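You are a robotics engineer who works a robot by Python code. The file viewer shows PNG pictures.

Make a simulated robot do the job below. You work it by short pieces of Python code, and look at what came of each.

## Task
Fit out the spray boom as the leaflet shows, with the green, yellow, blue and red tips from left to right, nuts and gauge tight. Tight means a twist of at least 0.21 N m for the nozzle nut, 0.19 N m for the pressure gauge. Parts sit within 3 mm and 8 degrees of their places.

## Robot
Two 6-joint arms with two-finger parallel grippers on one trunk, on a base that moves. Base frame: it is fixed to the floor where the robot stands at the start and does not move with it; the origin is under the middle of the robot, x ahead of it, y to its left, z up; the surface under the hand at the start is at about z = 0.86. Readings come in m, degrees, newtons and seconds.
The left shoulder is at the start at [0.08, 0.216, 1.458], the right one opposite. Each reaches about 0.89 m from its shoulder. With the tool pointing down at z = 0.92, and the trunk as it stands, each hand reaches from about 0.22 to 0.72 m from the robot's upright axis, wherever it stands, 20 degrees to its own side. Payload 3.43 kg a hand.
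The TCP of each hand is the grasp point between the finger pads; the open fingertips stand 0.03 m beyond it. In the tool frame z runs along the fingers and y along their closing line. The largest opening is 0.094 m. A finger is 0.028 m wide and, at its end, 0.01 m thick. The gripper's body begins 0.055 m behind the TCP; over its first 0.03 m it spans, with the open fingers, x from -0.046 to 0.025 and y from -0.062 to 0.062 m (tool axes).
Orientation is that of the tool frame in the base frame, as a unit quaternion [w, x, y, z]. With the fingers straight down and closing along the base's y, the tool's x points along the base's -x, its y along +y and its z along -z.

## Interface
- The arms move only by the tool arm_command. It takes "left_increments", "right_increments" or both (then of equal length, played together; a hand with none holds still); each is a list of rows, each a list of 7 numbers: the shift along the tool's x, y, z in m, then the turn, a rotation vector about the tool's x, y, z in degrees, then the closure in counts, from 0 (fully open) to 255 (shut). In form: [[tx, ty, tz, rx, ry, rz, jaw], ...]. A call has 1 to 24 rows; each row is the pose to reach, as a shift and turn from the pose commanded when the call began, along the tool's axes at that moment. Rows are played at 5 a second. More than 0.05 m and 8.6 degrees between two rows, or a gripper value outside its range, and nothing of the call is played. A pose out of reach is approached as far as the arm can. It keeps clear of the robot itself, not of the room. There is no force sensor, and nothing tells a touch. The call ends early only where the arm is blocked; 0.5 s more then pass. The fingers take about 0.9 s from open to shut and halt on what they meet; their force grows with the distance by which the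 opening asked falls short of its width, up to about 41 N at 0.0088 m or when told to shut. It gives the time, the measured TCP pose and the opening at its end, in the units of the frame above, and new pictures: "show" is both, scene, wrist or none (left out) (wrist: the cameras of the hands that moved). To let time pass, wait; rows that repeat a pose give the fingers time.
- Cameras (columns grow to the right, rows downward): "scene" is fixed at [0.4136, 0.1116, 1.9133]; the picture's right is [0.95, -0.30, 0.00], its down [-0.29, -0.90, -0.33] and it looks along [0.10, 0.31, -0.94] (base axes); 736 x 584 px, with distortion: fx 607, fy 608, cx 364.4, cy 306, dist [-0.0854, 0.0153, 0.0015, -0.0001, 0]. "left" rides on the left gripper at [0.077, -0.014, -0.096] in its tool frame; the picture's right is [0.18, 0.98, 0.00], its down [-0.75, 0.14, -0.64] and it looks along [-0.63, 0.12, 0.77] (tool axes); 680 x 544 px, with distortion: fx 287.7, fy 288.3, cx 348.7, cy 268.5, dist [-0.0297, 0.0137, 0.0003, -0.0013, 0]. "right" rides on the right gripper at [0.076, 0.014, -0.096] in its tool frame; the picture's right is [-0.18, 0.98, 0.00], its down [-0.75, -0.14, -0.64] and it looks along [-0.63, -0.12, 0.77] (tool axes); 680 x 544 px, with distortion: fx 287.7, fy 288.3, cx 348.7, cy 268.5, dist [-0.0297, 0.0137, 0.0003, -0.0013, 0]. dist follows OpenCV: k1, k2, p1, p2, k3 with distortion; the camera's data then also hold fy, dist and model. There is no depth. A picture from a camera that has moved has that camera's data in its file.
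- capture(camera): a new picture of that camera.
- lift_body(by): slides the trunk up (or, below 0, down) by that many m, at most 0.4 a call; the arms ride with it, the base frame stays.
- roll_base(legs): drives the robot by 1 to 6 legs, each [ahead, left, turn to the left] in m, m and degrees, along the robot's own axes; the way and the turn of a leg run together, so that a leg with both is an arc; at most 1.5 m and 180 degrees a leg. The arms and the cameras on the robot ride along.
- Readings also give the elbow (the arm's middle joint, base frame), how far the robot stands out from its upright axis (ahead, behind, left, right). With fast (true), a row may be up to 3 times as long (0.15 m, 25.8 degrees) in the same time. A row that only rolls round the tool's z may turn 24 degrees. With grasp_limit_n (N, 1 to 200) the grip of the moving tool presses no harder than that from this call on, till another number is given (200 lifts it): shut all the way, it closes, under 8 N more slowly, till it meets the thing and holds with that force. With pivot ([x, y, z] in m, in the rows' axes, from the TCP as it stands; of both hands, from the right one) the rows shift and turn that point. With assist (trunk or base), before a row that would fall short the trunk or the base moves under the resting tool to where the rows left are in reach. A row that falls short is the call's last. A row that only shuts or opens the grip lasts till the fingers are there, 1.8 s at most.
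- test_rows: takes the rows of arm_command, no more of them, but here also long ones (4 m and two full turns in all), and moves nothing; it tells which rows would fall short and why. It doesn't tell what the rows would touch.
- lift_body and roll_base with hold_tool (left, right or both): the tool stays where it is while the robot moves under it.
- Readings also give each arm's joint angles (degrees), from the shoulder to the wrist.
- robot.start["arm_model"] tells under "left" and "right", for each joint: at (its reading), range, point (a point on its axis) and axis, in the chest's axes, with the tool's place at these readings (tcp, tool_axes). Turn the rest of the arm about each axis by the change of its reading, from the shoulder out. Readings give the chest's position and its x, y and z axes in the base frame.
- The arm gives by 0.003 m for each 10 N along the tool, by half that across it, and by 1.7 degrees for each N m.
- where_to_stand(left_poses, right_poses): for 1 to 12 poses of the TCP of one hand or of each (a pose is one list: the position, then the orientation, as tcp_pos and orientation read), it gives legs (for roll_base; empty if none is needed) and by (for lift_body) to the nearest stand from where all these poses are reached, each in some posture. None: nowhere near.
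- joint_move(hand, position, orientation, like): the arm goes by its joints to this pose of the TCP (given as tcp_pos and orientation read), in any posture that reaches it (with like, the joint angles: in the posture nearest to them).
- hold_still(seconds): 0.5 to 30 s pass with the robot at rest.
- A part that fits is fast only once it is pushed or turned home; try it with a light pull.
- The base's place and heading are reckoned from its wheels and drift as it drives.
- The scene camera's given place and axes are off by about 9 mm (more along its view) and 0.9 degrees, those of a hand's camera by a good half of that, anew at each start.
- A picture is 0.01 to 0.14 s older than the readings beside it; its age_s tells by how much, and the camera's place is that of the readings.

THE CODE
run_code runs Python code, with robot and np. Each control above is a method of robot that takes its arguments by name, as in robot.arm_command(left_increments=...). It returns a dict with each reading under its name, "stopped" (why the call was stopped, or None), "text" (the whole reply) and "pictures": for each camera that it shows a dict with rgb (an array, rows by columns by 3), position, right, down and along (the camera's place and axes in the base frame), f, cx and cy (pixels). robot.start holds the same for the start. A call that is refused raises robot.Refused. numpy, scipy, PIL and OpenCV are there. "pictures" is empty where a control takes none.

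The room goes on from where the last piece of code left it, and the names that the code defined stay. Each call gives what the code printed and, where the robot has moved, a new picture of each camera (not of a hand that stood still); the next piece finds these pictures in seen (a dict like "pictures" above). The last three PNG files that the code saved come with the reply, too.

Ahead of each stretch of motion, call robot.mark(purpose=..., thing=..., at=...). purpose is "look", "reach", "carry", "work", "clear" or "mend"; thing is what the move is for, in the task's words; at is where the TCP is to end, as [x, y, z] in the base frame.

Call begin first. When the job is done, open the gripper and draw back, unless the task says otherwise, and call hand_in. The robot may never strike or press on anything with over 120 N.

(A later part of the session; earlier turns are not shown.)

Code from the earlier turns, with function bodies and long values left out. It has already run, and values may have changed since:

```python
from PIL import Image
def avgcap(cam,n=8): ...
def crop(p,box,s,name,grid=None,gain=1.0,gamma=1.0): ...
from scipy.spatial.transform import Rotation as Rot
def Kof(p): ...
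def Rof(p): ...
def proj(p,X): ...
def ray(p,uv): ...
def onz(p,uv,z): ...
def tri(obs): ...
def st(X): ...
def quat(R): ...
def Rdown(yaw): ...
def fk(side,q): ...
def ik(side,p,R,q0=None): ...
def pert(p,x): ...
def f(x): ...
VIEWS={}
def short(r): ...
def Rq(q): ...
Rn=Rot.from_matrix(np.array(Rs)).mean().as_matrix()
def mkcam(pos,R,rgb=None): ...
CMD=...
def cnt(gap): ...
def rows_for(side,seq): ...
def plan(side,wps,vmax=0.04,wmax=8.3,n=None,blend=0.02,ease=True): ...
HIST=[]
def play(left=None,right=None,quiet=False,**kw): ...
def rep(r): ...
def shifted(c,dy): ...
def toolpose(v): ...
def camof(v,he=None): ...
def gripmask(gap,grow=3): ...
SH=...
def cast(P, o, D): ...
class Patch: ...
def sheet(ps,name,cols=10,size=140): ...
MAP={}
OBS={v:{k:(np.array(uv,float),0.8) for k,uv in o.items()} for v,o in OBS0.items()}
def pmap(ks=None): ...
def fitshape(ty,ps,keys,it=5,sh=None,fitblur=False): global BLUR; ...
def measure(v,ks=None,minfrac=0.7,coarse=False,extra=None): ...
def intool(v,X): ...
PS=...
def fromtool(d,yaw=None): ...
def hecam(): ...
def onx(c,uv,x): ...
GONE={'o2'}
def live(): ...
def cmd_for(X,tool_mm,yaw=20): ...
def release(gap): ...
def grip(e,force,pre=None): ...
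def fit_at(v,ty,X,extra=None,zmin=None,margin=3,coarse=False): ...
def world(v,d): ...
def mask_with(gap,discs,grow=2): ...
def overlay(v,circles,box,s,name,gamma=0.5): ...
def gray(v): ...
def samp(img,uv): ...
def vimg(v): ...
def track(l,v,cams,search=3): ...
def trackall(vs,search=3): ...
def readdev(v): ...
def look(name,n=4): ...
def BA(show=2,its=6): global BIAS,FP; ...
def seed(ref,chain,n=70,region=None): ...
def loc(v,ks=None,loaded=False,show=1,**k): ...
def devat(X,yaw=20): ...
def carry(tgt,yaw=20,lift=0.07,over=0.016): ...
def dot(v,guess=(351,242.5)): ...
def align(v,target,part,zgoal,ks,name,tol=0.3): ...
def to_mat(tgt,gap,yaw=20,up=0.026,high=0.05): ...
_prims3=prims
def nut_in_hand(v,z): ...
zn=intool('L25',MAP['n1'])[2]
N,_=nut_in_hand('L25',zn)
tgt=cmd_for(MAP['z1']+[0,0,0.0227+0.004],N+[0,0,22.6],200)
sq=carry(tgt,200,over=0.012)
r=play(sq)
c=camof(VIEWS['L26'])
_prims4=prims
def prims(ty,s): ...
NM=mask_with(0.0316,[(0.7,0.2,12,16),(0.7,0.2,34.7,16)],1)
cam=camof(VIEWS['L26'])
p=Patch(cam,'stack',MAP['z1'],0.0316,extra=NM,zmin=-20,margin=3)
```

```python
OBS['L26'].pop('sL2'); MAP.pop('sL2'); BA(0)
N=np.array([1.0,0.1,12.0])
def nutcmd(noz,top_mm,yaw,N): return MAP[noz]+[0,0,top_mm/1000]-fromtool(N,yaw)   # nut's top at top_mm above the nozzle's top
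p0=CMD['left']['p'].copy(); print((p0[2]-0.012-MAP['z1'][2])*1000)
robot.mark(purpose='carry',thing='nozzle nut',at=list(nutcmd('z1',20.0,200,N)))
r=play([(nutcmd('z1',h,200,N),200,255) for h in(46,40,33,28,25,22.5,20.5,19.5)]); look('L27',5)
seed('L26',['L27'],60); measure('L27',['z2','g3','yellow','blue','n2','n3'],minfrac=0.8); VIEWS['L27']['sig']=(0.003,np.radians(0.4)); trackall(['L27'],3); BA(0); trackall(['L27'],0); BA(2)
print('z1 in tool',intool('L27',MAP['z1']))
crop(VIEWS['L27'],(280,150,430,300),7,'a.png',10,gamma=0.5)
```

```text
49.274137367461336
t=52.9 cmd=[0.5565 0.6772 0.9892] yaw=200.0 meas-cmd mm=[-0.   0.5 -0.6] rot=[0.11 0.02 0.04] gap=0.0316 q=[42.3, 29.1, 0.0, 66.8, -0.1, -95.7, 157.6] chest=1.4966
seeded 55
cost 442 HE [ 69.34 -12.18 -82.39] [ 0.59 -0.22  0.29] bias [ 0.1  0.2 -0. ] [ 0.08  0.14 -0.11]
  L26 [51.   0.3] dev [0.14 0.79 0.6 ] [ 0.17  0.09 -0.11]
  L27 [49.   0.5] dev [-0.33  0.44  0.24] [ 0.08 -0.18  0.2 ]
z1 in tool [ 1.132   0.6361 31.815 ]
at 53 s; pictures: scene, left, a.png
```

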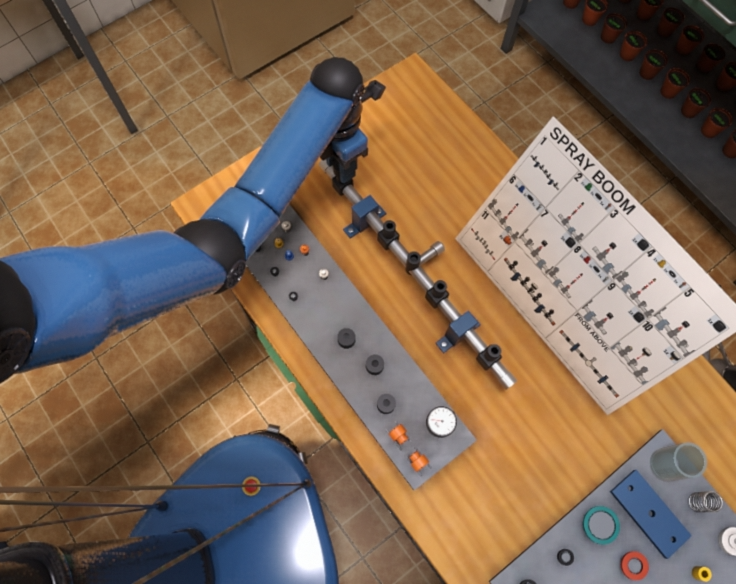

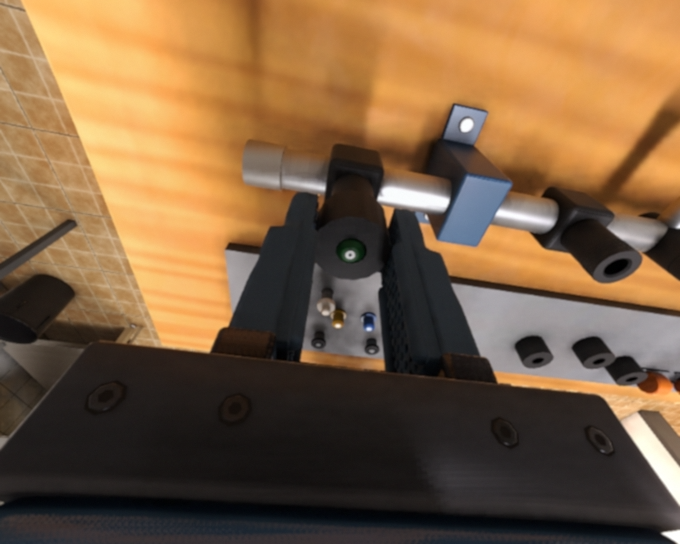

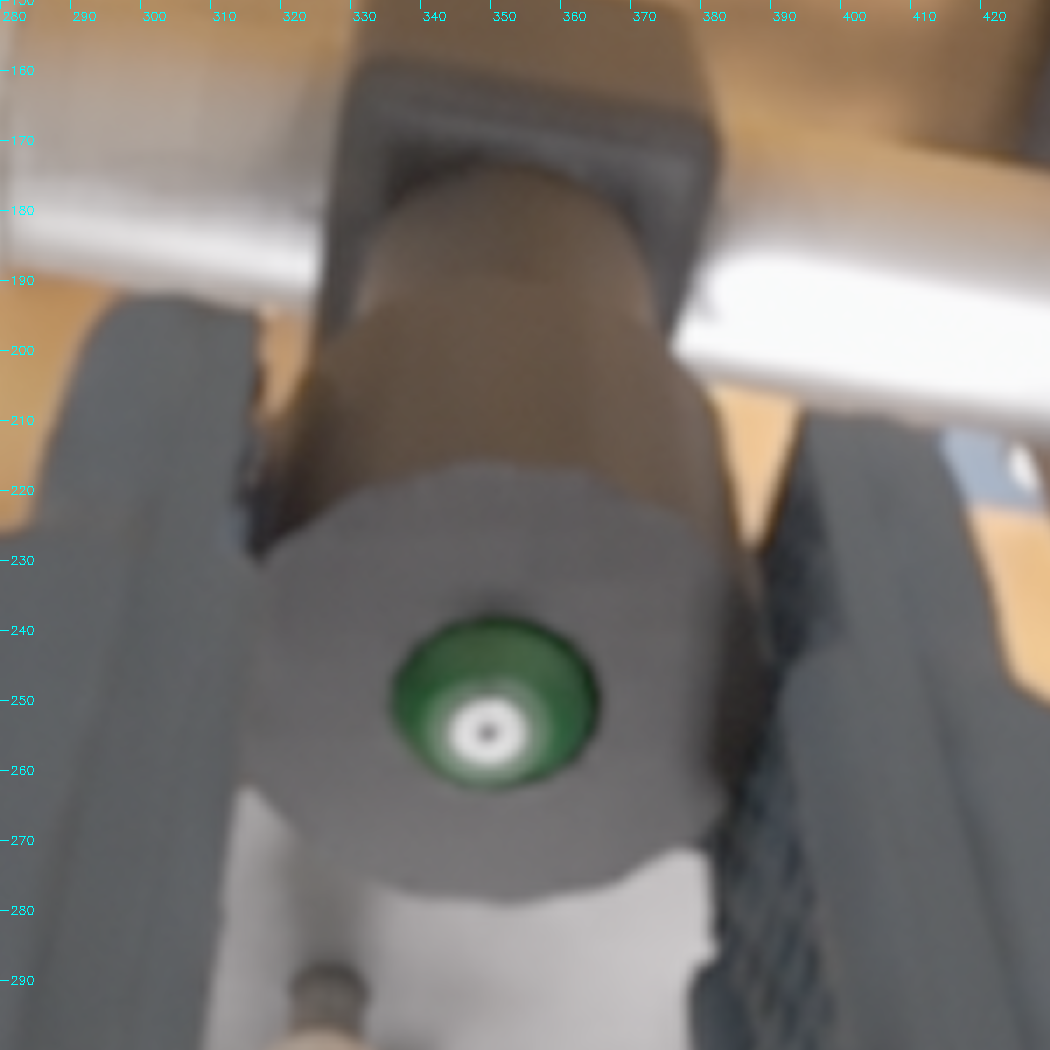

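```python
r=play([(nutcmd('z1',h,200,N),200,255) for h in(18,16.5)]); look('L28',5)
loc('L28',['z2','g3','yellow','blue','n2','n3'],True,minfrac=0.8)
print('z1 in tool',intool('L28',MAP['z1']),'dot',dot('L27',(350,254.5)),dot('L28',(350,257)))
crop(VIEWS['L28'],(280,150,430,300),7,'a.png',10,gamma=0.5)
```

```text
t=53.6 cmd=[0.5566 0.6772 0.9861] yaw=200.0 meas-cmd mm=[0.6 0.2 0.1] rot=[0.11 0.02 0.04] gap=0.0316 q=[42.3, 29.2, 0.0, 66.2, -0.1, -95.2, 157.6] chest=1.4966
cost 465 HE [ 69.39 -12.16 -82.35] [ 0.6  -0.24  0.29] bias [ 0.1  0.2 -0.1] [ 0.08  0.13 -0.11]
  L28 [45.   0.6] dev [0.01 0.55 0.96] [ 0.1  -0.24  0.19]
z1 in tool [ 0.6463  0.6135 29.4461] dot [349.6 254.6] [349.5 259. ]
at 54 s; pictures: scene, a.png
```

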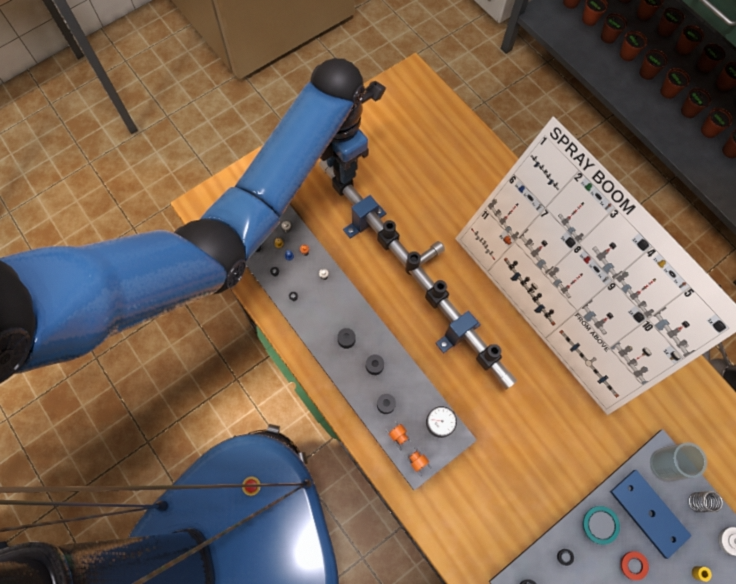

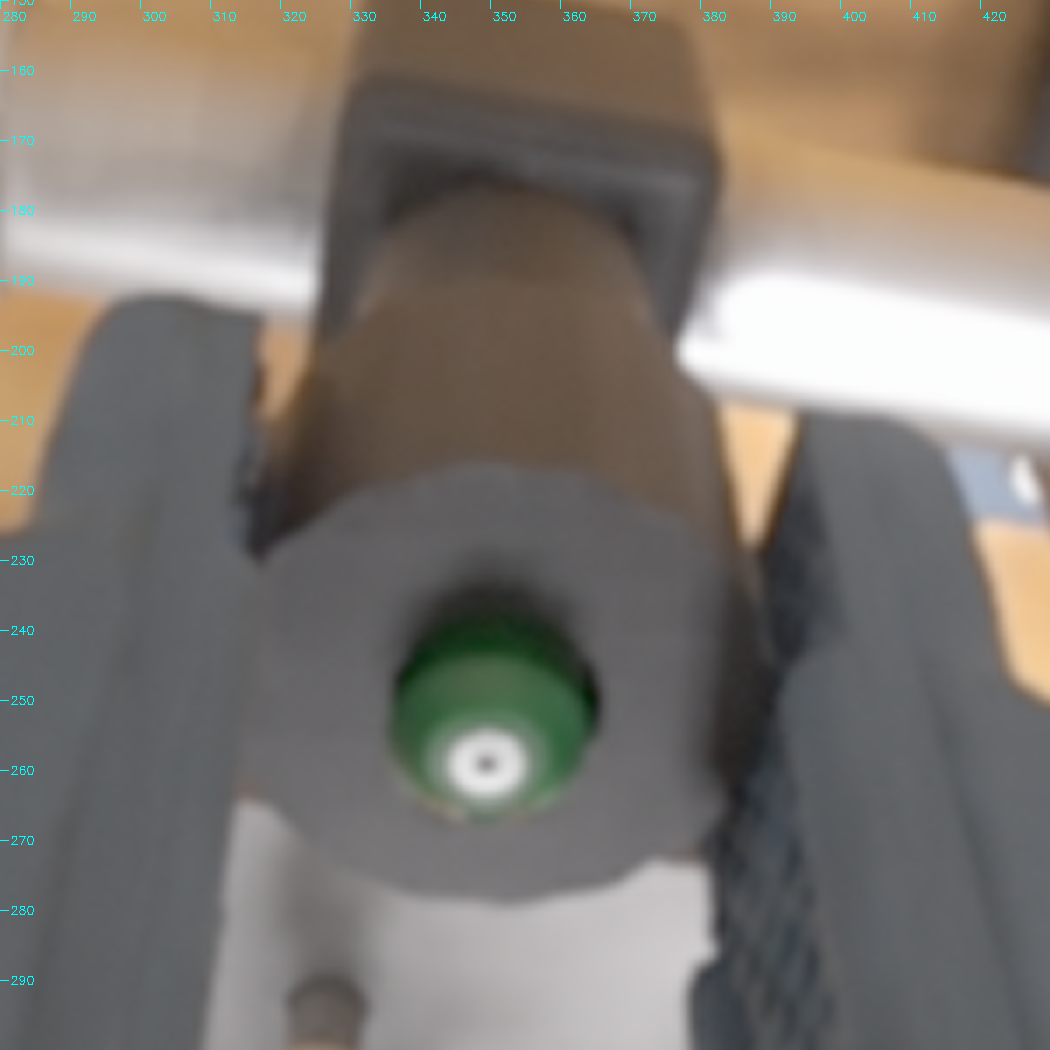

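```python
r=play([(nutcmd('z1',h,200,N),200,255) for h in(15,14)]); look('L29',5)
loc('L29',['z2','g3','yellow','blue','n2','n3'],True,minfrac=0.8)
print('z1 in tool',intool('L29',MAP['z1']),'dot',dot('L29',(349.5,261)))
print([proj(hecam(),[0.001,0,z/1000])[0,1].round(1) for z in(12,9,6,3,0)])
crop(VIEWS['L29'],(280,150,430,300),7,'a.png',10,gamma=0.5)
```

```text
t=54.2 cmd=[0.5566 0.6772 0.9836] yaw=200.0 meas-cmd mm=[0.4 1.3 2.2] rot=[ 0.13 -0.09  0.04] gap=0.0316 q=[42.4, 29.2, 0.0, 65.9, 0.0, -94.9, 157.5] chest=1.4961
cost 484 HE [ 69.41 -12.15 -82.36] [ 0.61 -0.25  0.29] bias [ 0.1  0.2 -0.1] [ 0.07  0.13 -0.11]
  L29 [47.   0.5] dev [0.22 0.35 2.39] [ 0.06 -0.3   0.15]
z1 in tool [ 0.5121  0.3234 28.4064] dot [349.8 260.7]
[np.float64(249.6), np.float64(254.1), np.float64(258.8), np.float64(263.6), np.float64(268.7)]
at 54 s; pictures: scene, a.png
```

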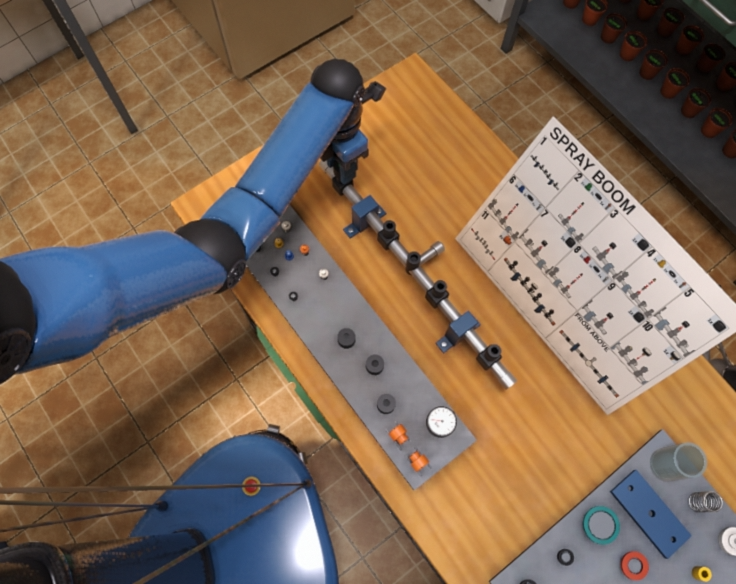

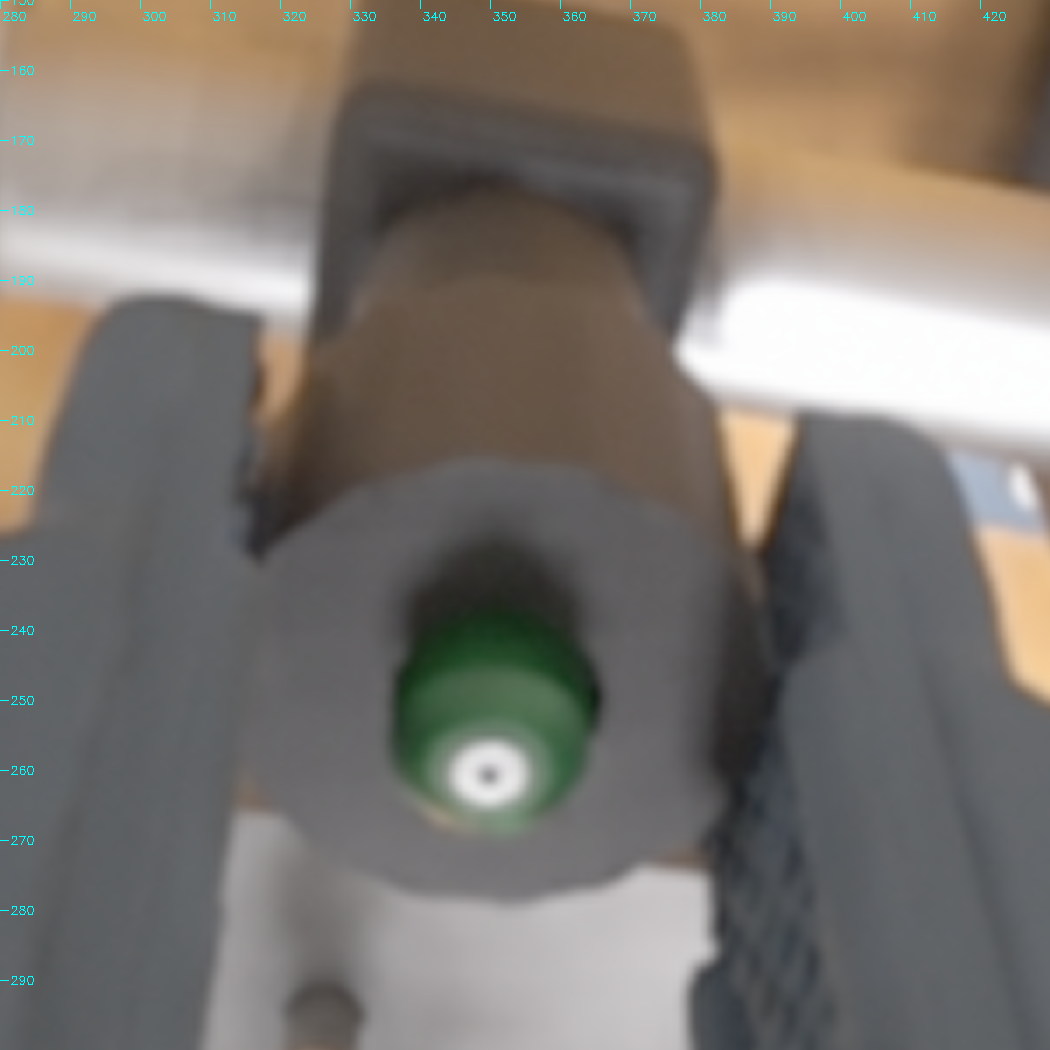

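```python
def turn(dyaw,dz=0.0,jaw=255,piv=None,step=23.5,ease=True,quiet=False,**kw):
    """dyaw<0: clockwise seen from above; dz: sink in m"""
    c=CMD['left']; n=max(1,int(np.ceil(abs(dyaw)/step+(0.9 if ease and abs(dyaw)>2*step else 0))))
    w=np.ones(n)
    if ease and abs(dyaw)>2*step: w[0]=0.6; w[-1]=0.5
    u=np.cumsum(w)/w.sum()
    rows=[[0.0,0.0,float(dz*a),0.0,0.0,float(-dyaw*a),float(jaw)] for a in u]
    if piv is not None: kw['pivot']=[float(piv[0])/1000,float(piv[1])/1000,0.0]
    r=robot.arm_command(left_increments=rows,**kw)
    p=c['p']-[0,0,dz]
    if piv is not None: p=p+fromtool([piv[0],piv[1],0],c['yaw'])-fromtool([piv[0],piv[1],0],c['yaw']+dyaw)
    CMD['left']=dict(p=p,yaw=c['yaw']+dyaw,jaw=float(jaw)); HIST.append((dict(CMD['left']),{k:v for k,v in r.items() if k!='pictures'}))
    if r['stopped']: print('STOPPED',r['text'])
    if not quiet: rep(r)
    return r
robot.mark(purpose='work',thing='nozzle nut',at=list(CMD['left']['p']-[0,0,0.001]))
for a in (dict(dz=0.0005,piv=N),dict(piv=N),dict()):
    try: r=turn(-180,**a); print('played',a); break
    except robot.Refused as ex: print('refused',a,ex)
look('L30',5); loc('L30',['z2','sL'],True)
print('z1 in tool',intool('L30',MAP['z1']),'dot',dot('L30',(349.5,262)))
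crop(VIEWS['L30'],(280,150,430,300),7,'a.png',10,gamma=0.5)
```

```text
t=56.4 cmd=[0.5585 0.6777 0.9831] yaw=20.0 meas-cmd mm=[-0.   2.3  0.7] rot=[ 0.    0.   -0.08] gap=0.0316 q=[42.3, 29.8, 0.0, 64.8, 0.0, -94.6, -22.5] chest=1.496
played {'dz': 0.0005, 'piv': array([ 1. ,  0.1, 12. ])}
cost 507 HE [ 69.41 -12.15 -82.36] [ 0.61 -0.24  0.29] bias [ 0.1  0.3 -0.1] [ 0.07  0.13 -0.11]
  L30 [55.   0.7] dev [0.59 0.36 1.42] [-0.13 -0.02  0.14]
z1 in tool [ 1.6808  0.0475 26.9399] dot [352.  260.9]
at 56 s; pictures: scene, left, a.png
```

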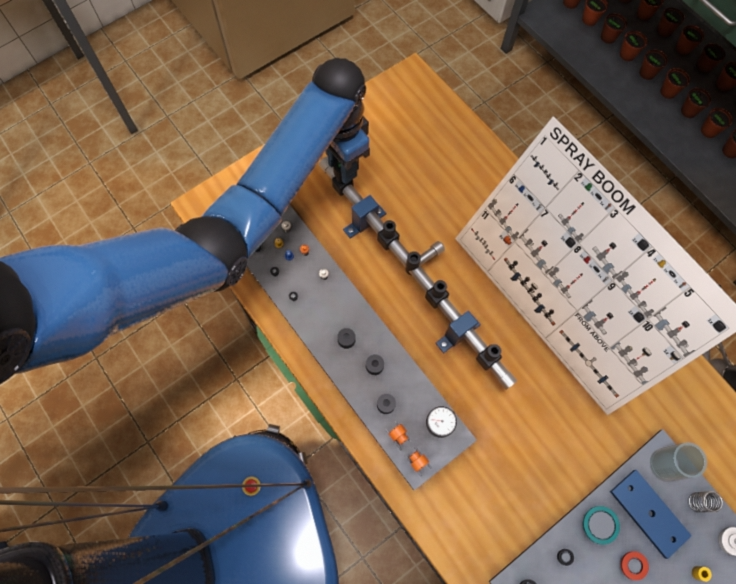

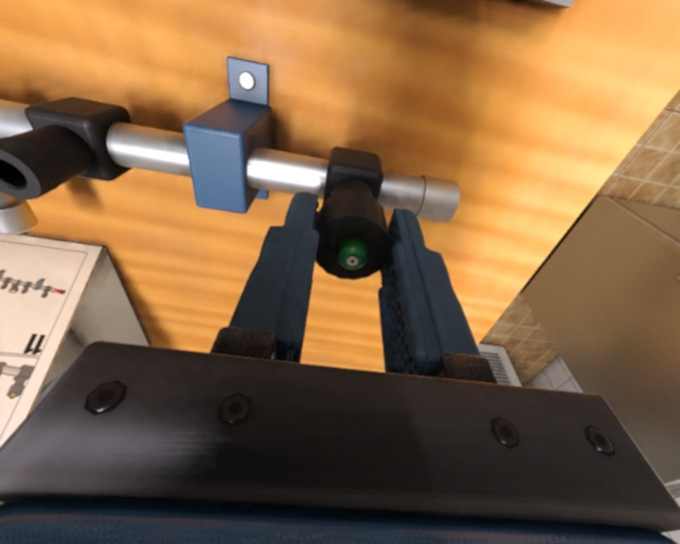

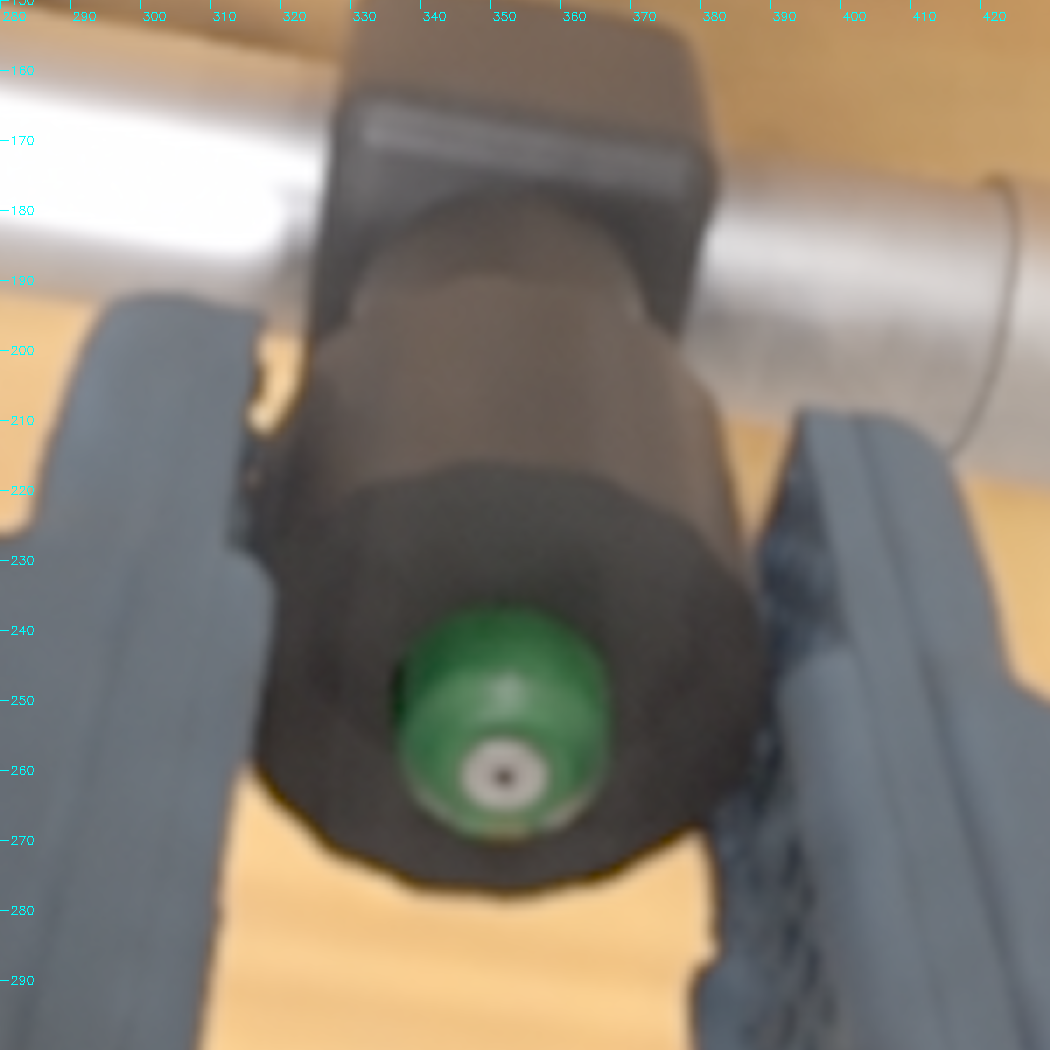

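```python
def twist(r):
    c=CMD['left']; q=r['left_joint angles']
    pr=np.degrees(Rot.from_matrix(Rq(r['left_orientation'])@Rdown(c['yaw']).T).as_rotvec())[2]
    p=robot.capture(camera='left')['pictures']['left']
    pc=np.degrees(Rot.from_matrix(Rof(p)@Rn.T@Rdown(c['yaw']).T).as_rotvec())[2]
    print('yaw lag: joints %.2f  tcp %.2f  cam %.2f'%(q[0]+q[6]-c['yaw'],pr,pc)); return (q[0]+q[6]-c['yaw']+0.2+pr+0.15+pc+0.12)/3
print([round(r_['left_joint angles'][0]+r_['left_joint angles'][6]-c_['yaw'],1) for c_,r_ in HIST])
r=turn(-145,0.0004,piv=N); print(twist(r)); look('L31',5)
print('dot',dot('L31',(350.5,263)))
crop(VIEWS['L31'],(280,150,430,300),7,'a.png',10,gamma=0.5)
```

```text
[-0.2, -0.3, -0.3, -0.2, -0.3, -0.3, -0.2, -0.2, -0.3, -0.3, -0.3, -0.3, -0.3, -0.3, -0.3, -0.2, -0.3, -0.3, -0.3, -0.3, -0.3, -0.3, -0.3, -0.2, -0.2, -0.3, -0.5, -0.1, -0.1, -0.1, -0.2]
t=58.4 cmd=[0.5569 0.6767 0.9827] yaw=-125.0 meas-cmd mm=[0.6 1.1 2.2] rot=[-0.05  0.1  -0.23] gap=0.0316 q=[42.3, 29.3, 0.0, 65.5, 0.1, -94.8, -167.6] chest=1.496
yaw lag: joints -0.30  tcp -0.23  cam -0.18
-0.07858658920467047
dot [349.9 262. ]
at 58 s; pictures: scene, left, a.png
```

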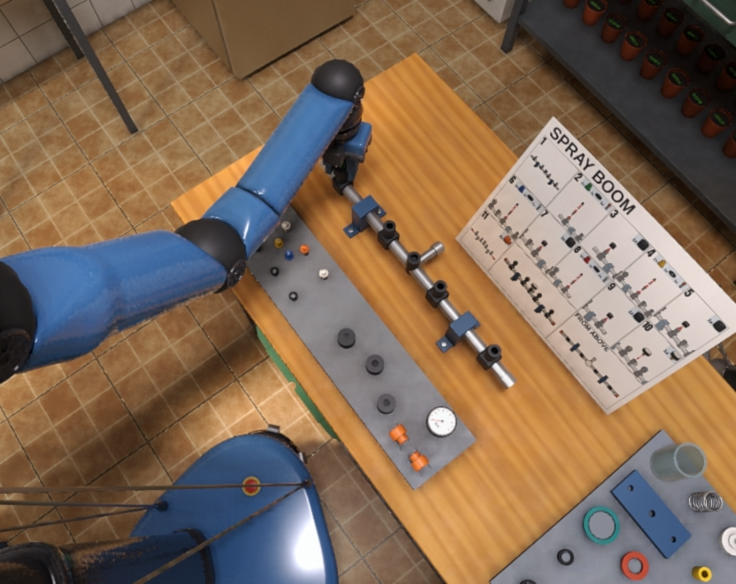

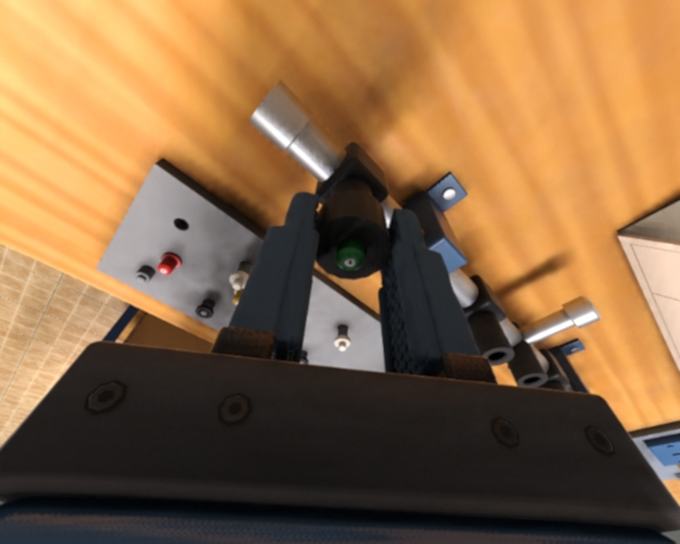

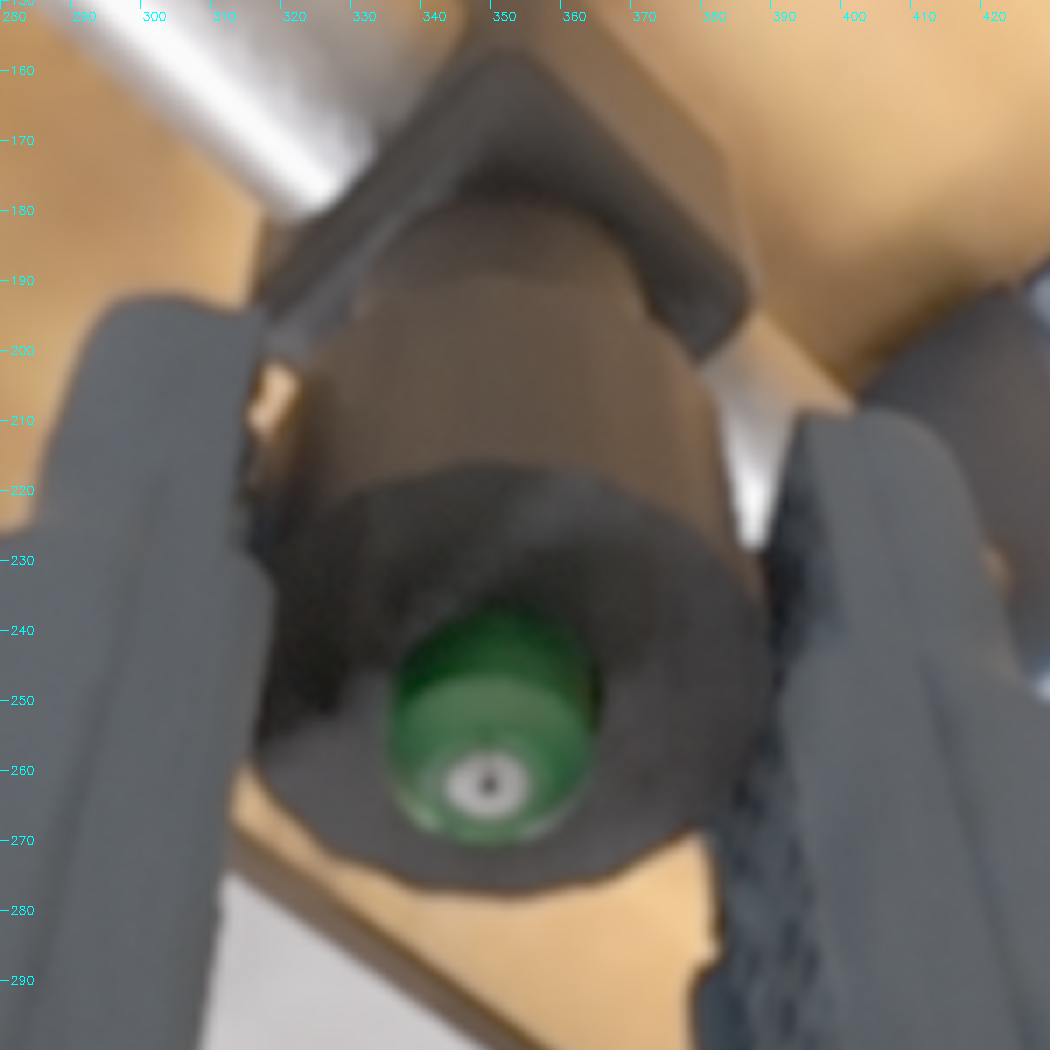

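```python
def turn_to(yaw,p=None,jaw=255,step=23.5,ease=True,quiet=False,pre=[],post=[],**kw):
    c=CMD['left']; d=yaw-c['yaw']; p=c['p'] if p is None else np.asarray(p); e=ease and abs(d)>2*step
    n=max(1,int(np.ceil(abs(d)/step+(0.9 if e else 0)))); w=np.ones(n)
    if e: w[0]=0.6; w[-1]=0.5
    u=np.cumsum(w)/w.sum()
    sq=[(c['p'],c['yaw'],j) for j in pre]+[(c['p']+(p-c['p'])*a,c['yaw']+d*a,jaw) for a in u]+[(p,yaw,j) for j in post]
    return play(sq,quiet=quiet,**kw)
robot.mark(purpose='work',thing='nozzle nut',at=list(CMD['left']['p']))
pc=np.r_[MAP['z1'][:2],CMD['left']['p'][2]+0.0008]
r=turn_to(200,pc,cnt(0.043),pre=[cnt(0.043)]); look('L32',5)
loc('L32',['z2','g3','yellow','blue','n2','n3'],minfrac=0.8); print('z1 in tool',intool('L32',MAP['z1']),'dot',dot('L32',(350.5,263)))
crop(VIEWS['L32'],(280,150,430,300),7,'a.png',10,gamma=0.5)
```

```text
t=62.5 cmd=[0.5575 0.6775 0.9835] yaw=200.0 meas-cmd mm=[ 0.1 -1.2 -0.7] rot=[0.23 0.04 0.15] gap=0.0428 q=[42.2, 29.3, 0.0, 65.4, -0.2, -94.6, 157.9] chest=1.4969
cost 526 HE [ 69.45 -12.15 -82.33] [ 0.61 -0.27  0.28] bias [ 0.1  0.3 -0. ] [ 0.07  0.11 -0.1 ]
  L32 [42.   0.6] dev [ 0.07 -0.39  0.11] [ 0.11 -0.04  0.3 ]
z1 in tool [ 0.0459 -0.3576 26.1111] dot [348.  264.9]
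at 62 s; pictures: scene, left, a.png
```

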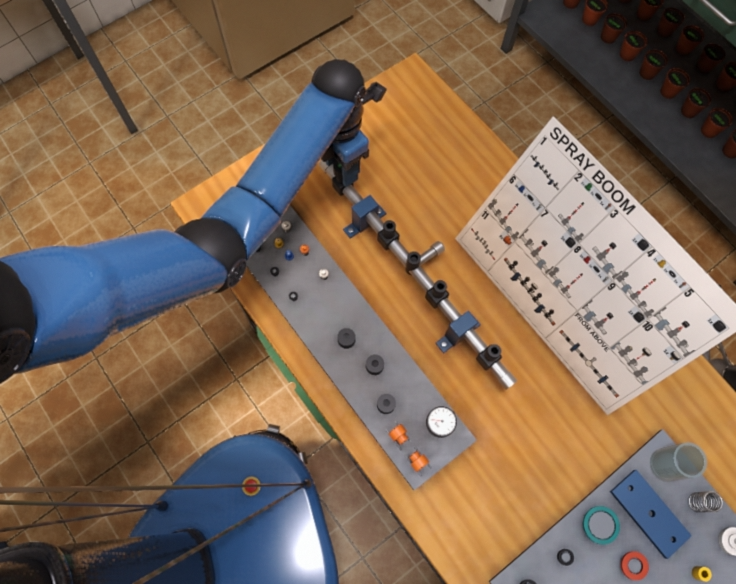

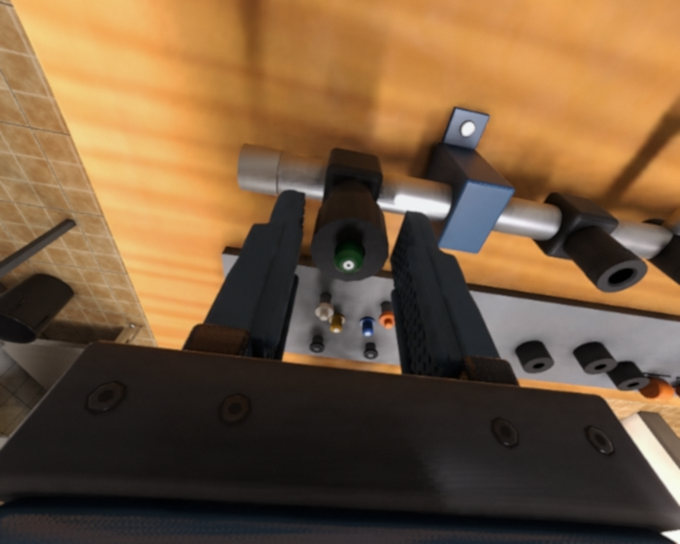

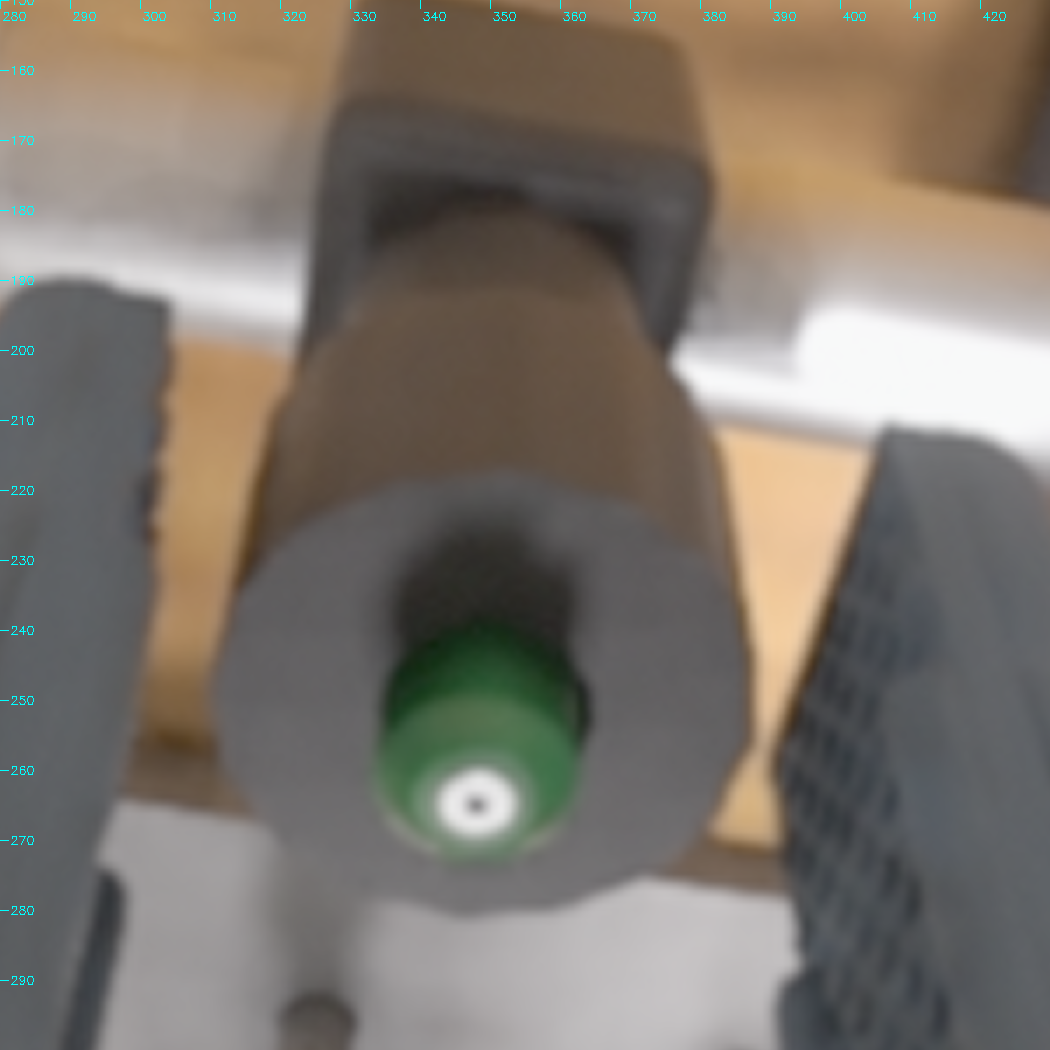

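```python
r=turn_to(20,CMD['left']['p']-[0,0,0.0009],pre=[255],grasp_limit_n=15); print(twist(r)); look('L33',5)
loc('L33',['z2','sL'],True); print('z1 in tool',intool('L33',MAP['z1']),'dot',dot('L33',(351,265)))
crop(VIEWS['L33'],(280,150,430,300),7,'a.png',10,gamma=0.5)
```

```text
t=66.0 cmd=[0.5575 0.6775 0.9826] yaw=20.0 meas-cmd mm=[0.6 0.2 0.3] rot=[ 0.02 -0.11 -0.55] gap=0.0316 q=[42.3, 29.4, 0.0, 65.2, 0.1, -94.4, -22.7] chest=1.4974
yaw lag: joints -0.40  tcp -0.55  cam -0.32
-0.2655728614571874
cost 540 HE [ 69.43 -12.15 -82.32] [ 0.61 -0.27  0.28] bias [0.1 0.3 0. ] [ 0.08  0.11 -0.1 ]
  L33 [55.   0.7] dev [ 1.02  0.38 -0.25] [-0.09 -0.16 -0.21]
z1 in tool [ 1.1348  0.0495 24.8486] dot [351.7 265.8]
at 66 s; pictures: scene, left, a.png
```

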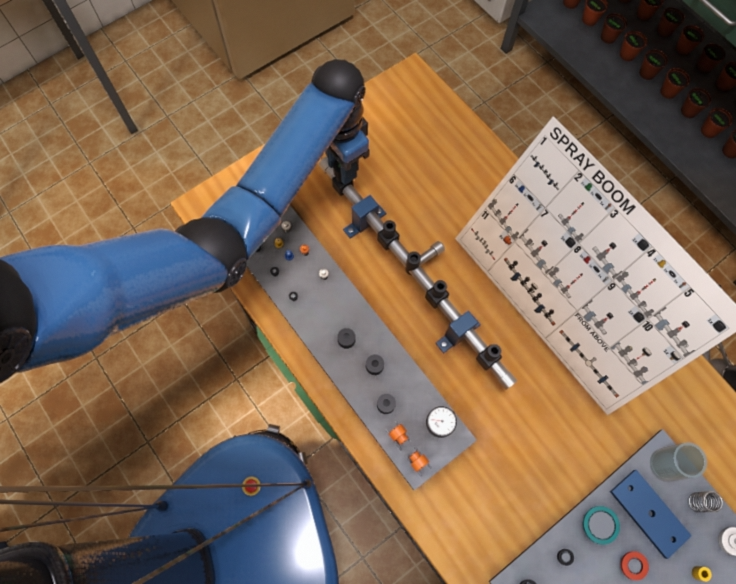

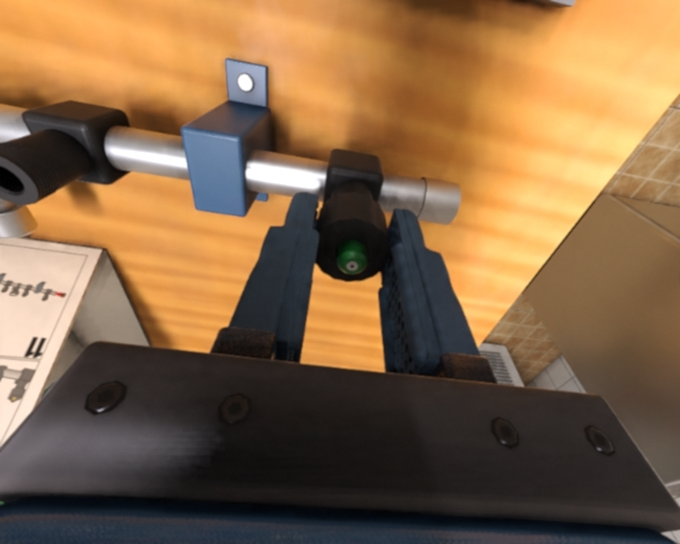

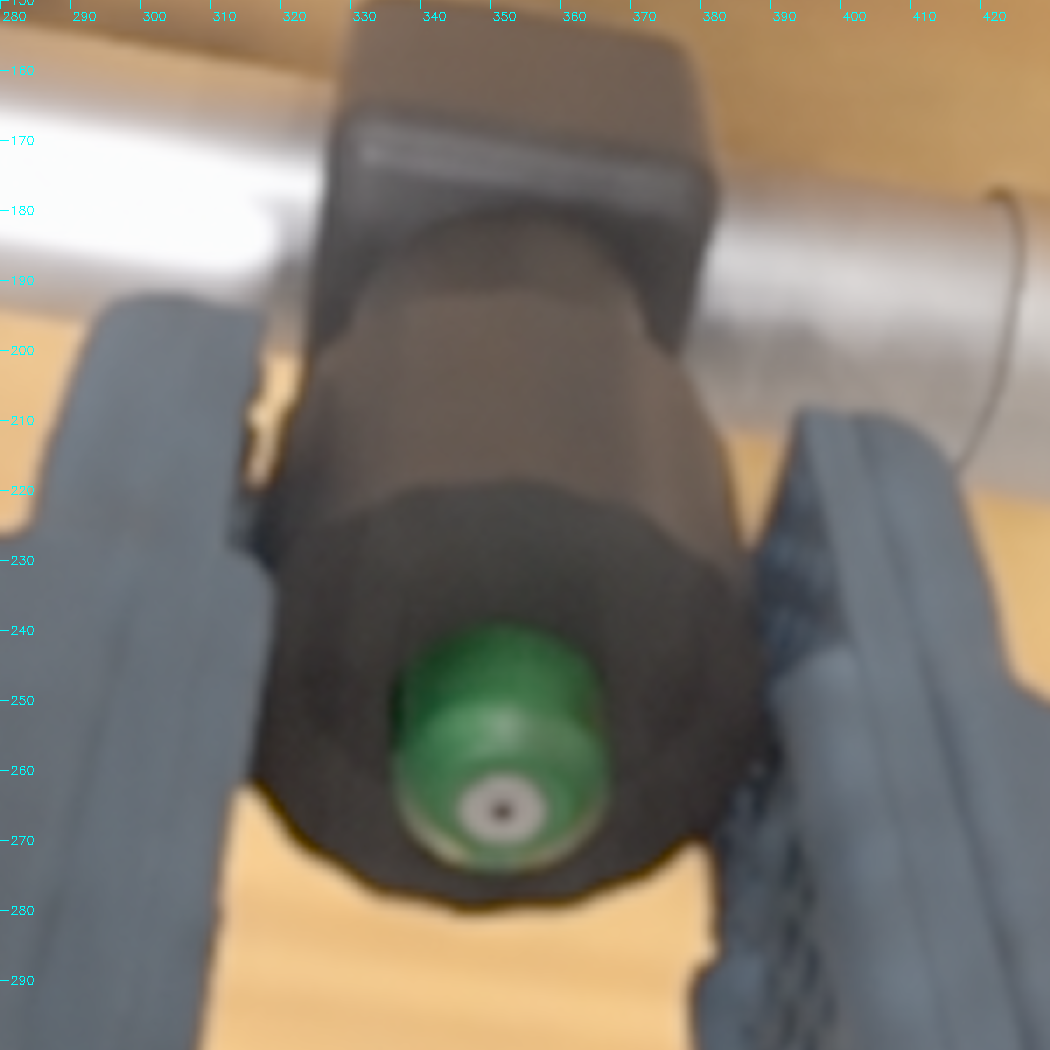

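```python
r=turn_to(-125,CMD['left']['p']-[0,0,0.0008]); print(twist(r)); look('L34',5)
print('dot',dot('L34',(350,267)))
crop(VIEWS['L34'],(280,150,430,300),7,'a.png',10,gamma=0.5)
```

```text
t=67.9 cmd=[0.5575 0.6775 0.9818] yaw=-125.0 meas-cmd mm=[ 0.2  0.2 -1.2] rot=[-0.11  0.2  -0.23] gap=0.0316 q=[42.2, 29.8, 0.0, 64.3, 0.0, -94.3, -167.6] chest=1.4968
yaw lag: joints -0.40  tcp -0.23  cam -0.14
-0.09964203837398565
dot [349.4 267.1]
at 68 s; pictures: scene, left, a.png
```

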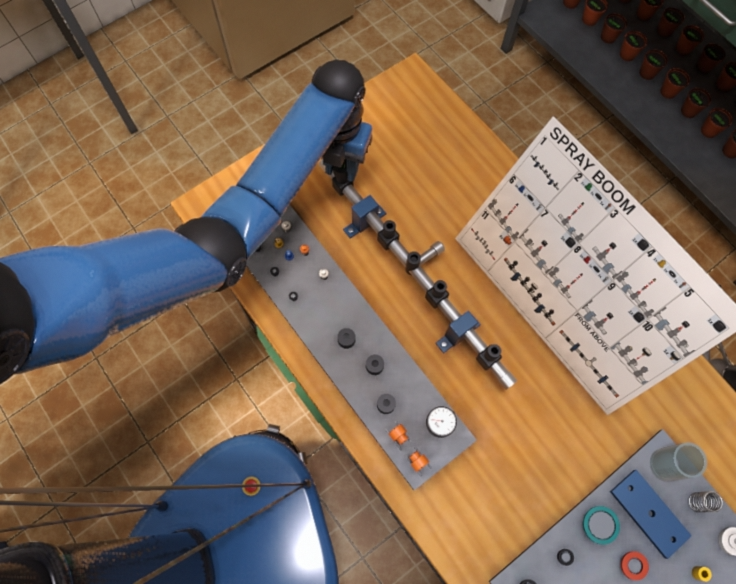

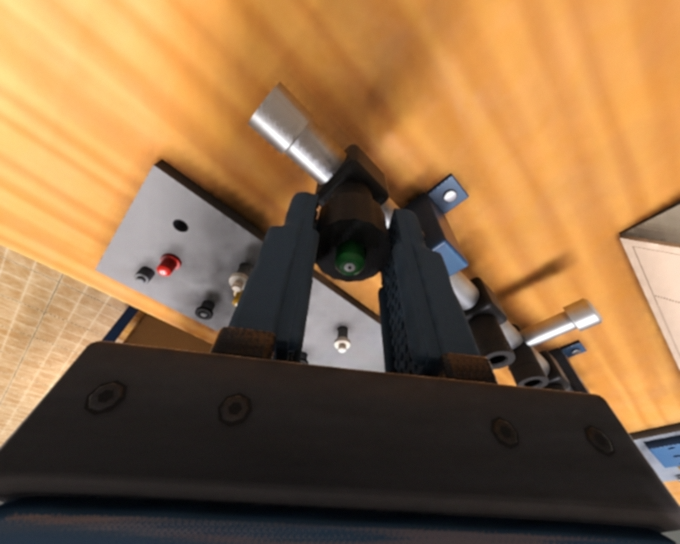

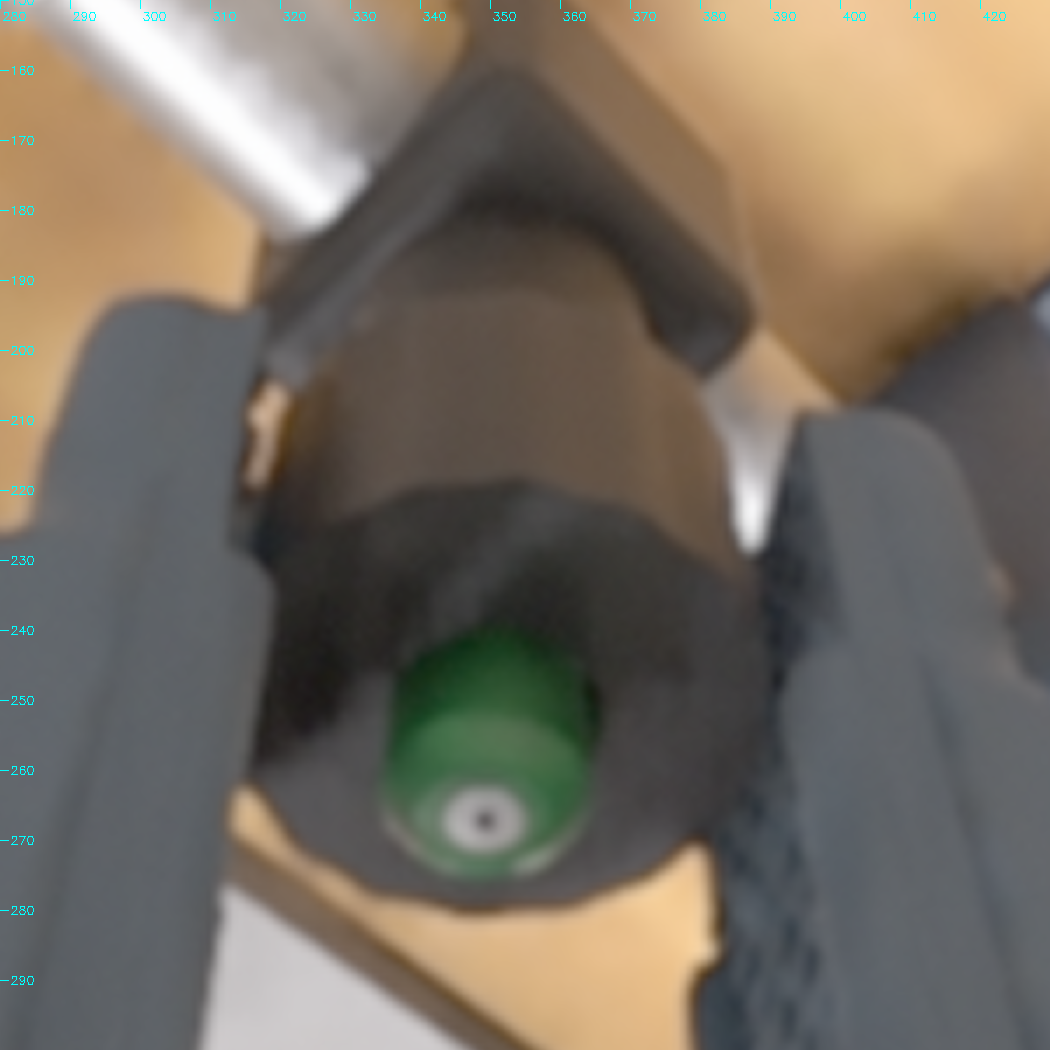

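```python
r=turn_to(200,CMD['left']['p']-[0,0,0.0003],cnt(0.043),pre=[cnt(0.043)],quiet=True)
first=True; tot=650
for y in (155,110,65,20):
    r=turn_to(y,CMD['left']['p']-[0,0,0.00023],pre=[255] if first else [],grasp_limit_n=15); first=False; tot+=45
    lag=twist(r); look(f'L35_{y}',3); print(tot,lag)
    if lag>0.2: break
vs=[v for v in VIEWS if v.startswith('L35_')]
Image.fromarray(np.hstack([crop(VIEWS[v],(300,180,400,295),4,None,10,gamma=0.5) for v in vs])).save('a.png')
```

```text
t=74.0 cmd=[0.5575 0.6775 0.9813] yaw=155.0 meas-cmd mm=[-0.   0.9  0.5] rot=[ 0.05  0.22 -0.29] gap=0.0315 q=[42.3, 29.5, 0.0, 64.7, -0.2, -94.2, 112.4] chest=1.4968
yaw lag: joints -0.30  tcp -0.29  cam -0.22
695 -0.11519728137238165
t=74.9 cmd=[0.5575 0.6775 0.9811] yaw=110.0 meas-cmd mm=[-1.   1.9 -0.5] rot=[ 0.16  0.03 -0.05] gap=0.0315 q=[42.3, 29.5, 0.0, 64.7, -0.2, -94.1, 67.6] chest=1.4968
yaw lag: joints -0.10  tcp -0.05  cam 0.05
740 0.12359128690258629
t=75.6 cmd=[0.5575 0.6775 0.9808] yaw=65.0 meas-cmd mm=[0.2 1.5 0.3] rot=[ 0.22 -0.13 -0.07] gap=0.0315 q=[42.3, 29.5, 0.0, 64.8, 0.0, -94.0, 22.5] chest=1.4968
yaw lag: joints -0.20  tcp -0.07  cam -0.11
785 0.03179926555343433
t=76.4 cmd=[0.5575 0.6775 0.9806] yaw=20.0 meas-cmd mm=[ 1.3  1.6 -0.3] rot=[ 0.15 -0.21  0.04] gap=0.0315 q=[42.3, 29.5, 0.0, 64.7, 0.1, -93.9, -22.4] chest=1.4968
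yaw lag: joints -0.10  tcp 0.04  cam -0.10
830 0.10259218644185492
at 76 s; pictures: scene, left, a.png
```

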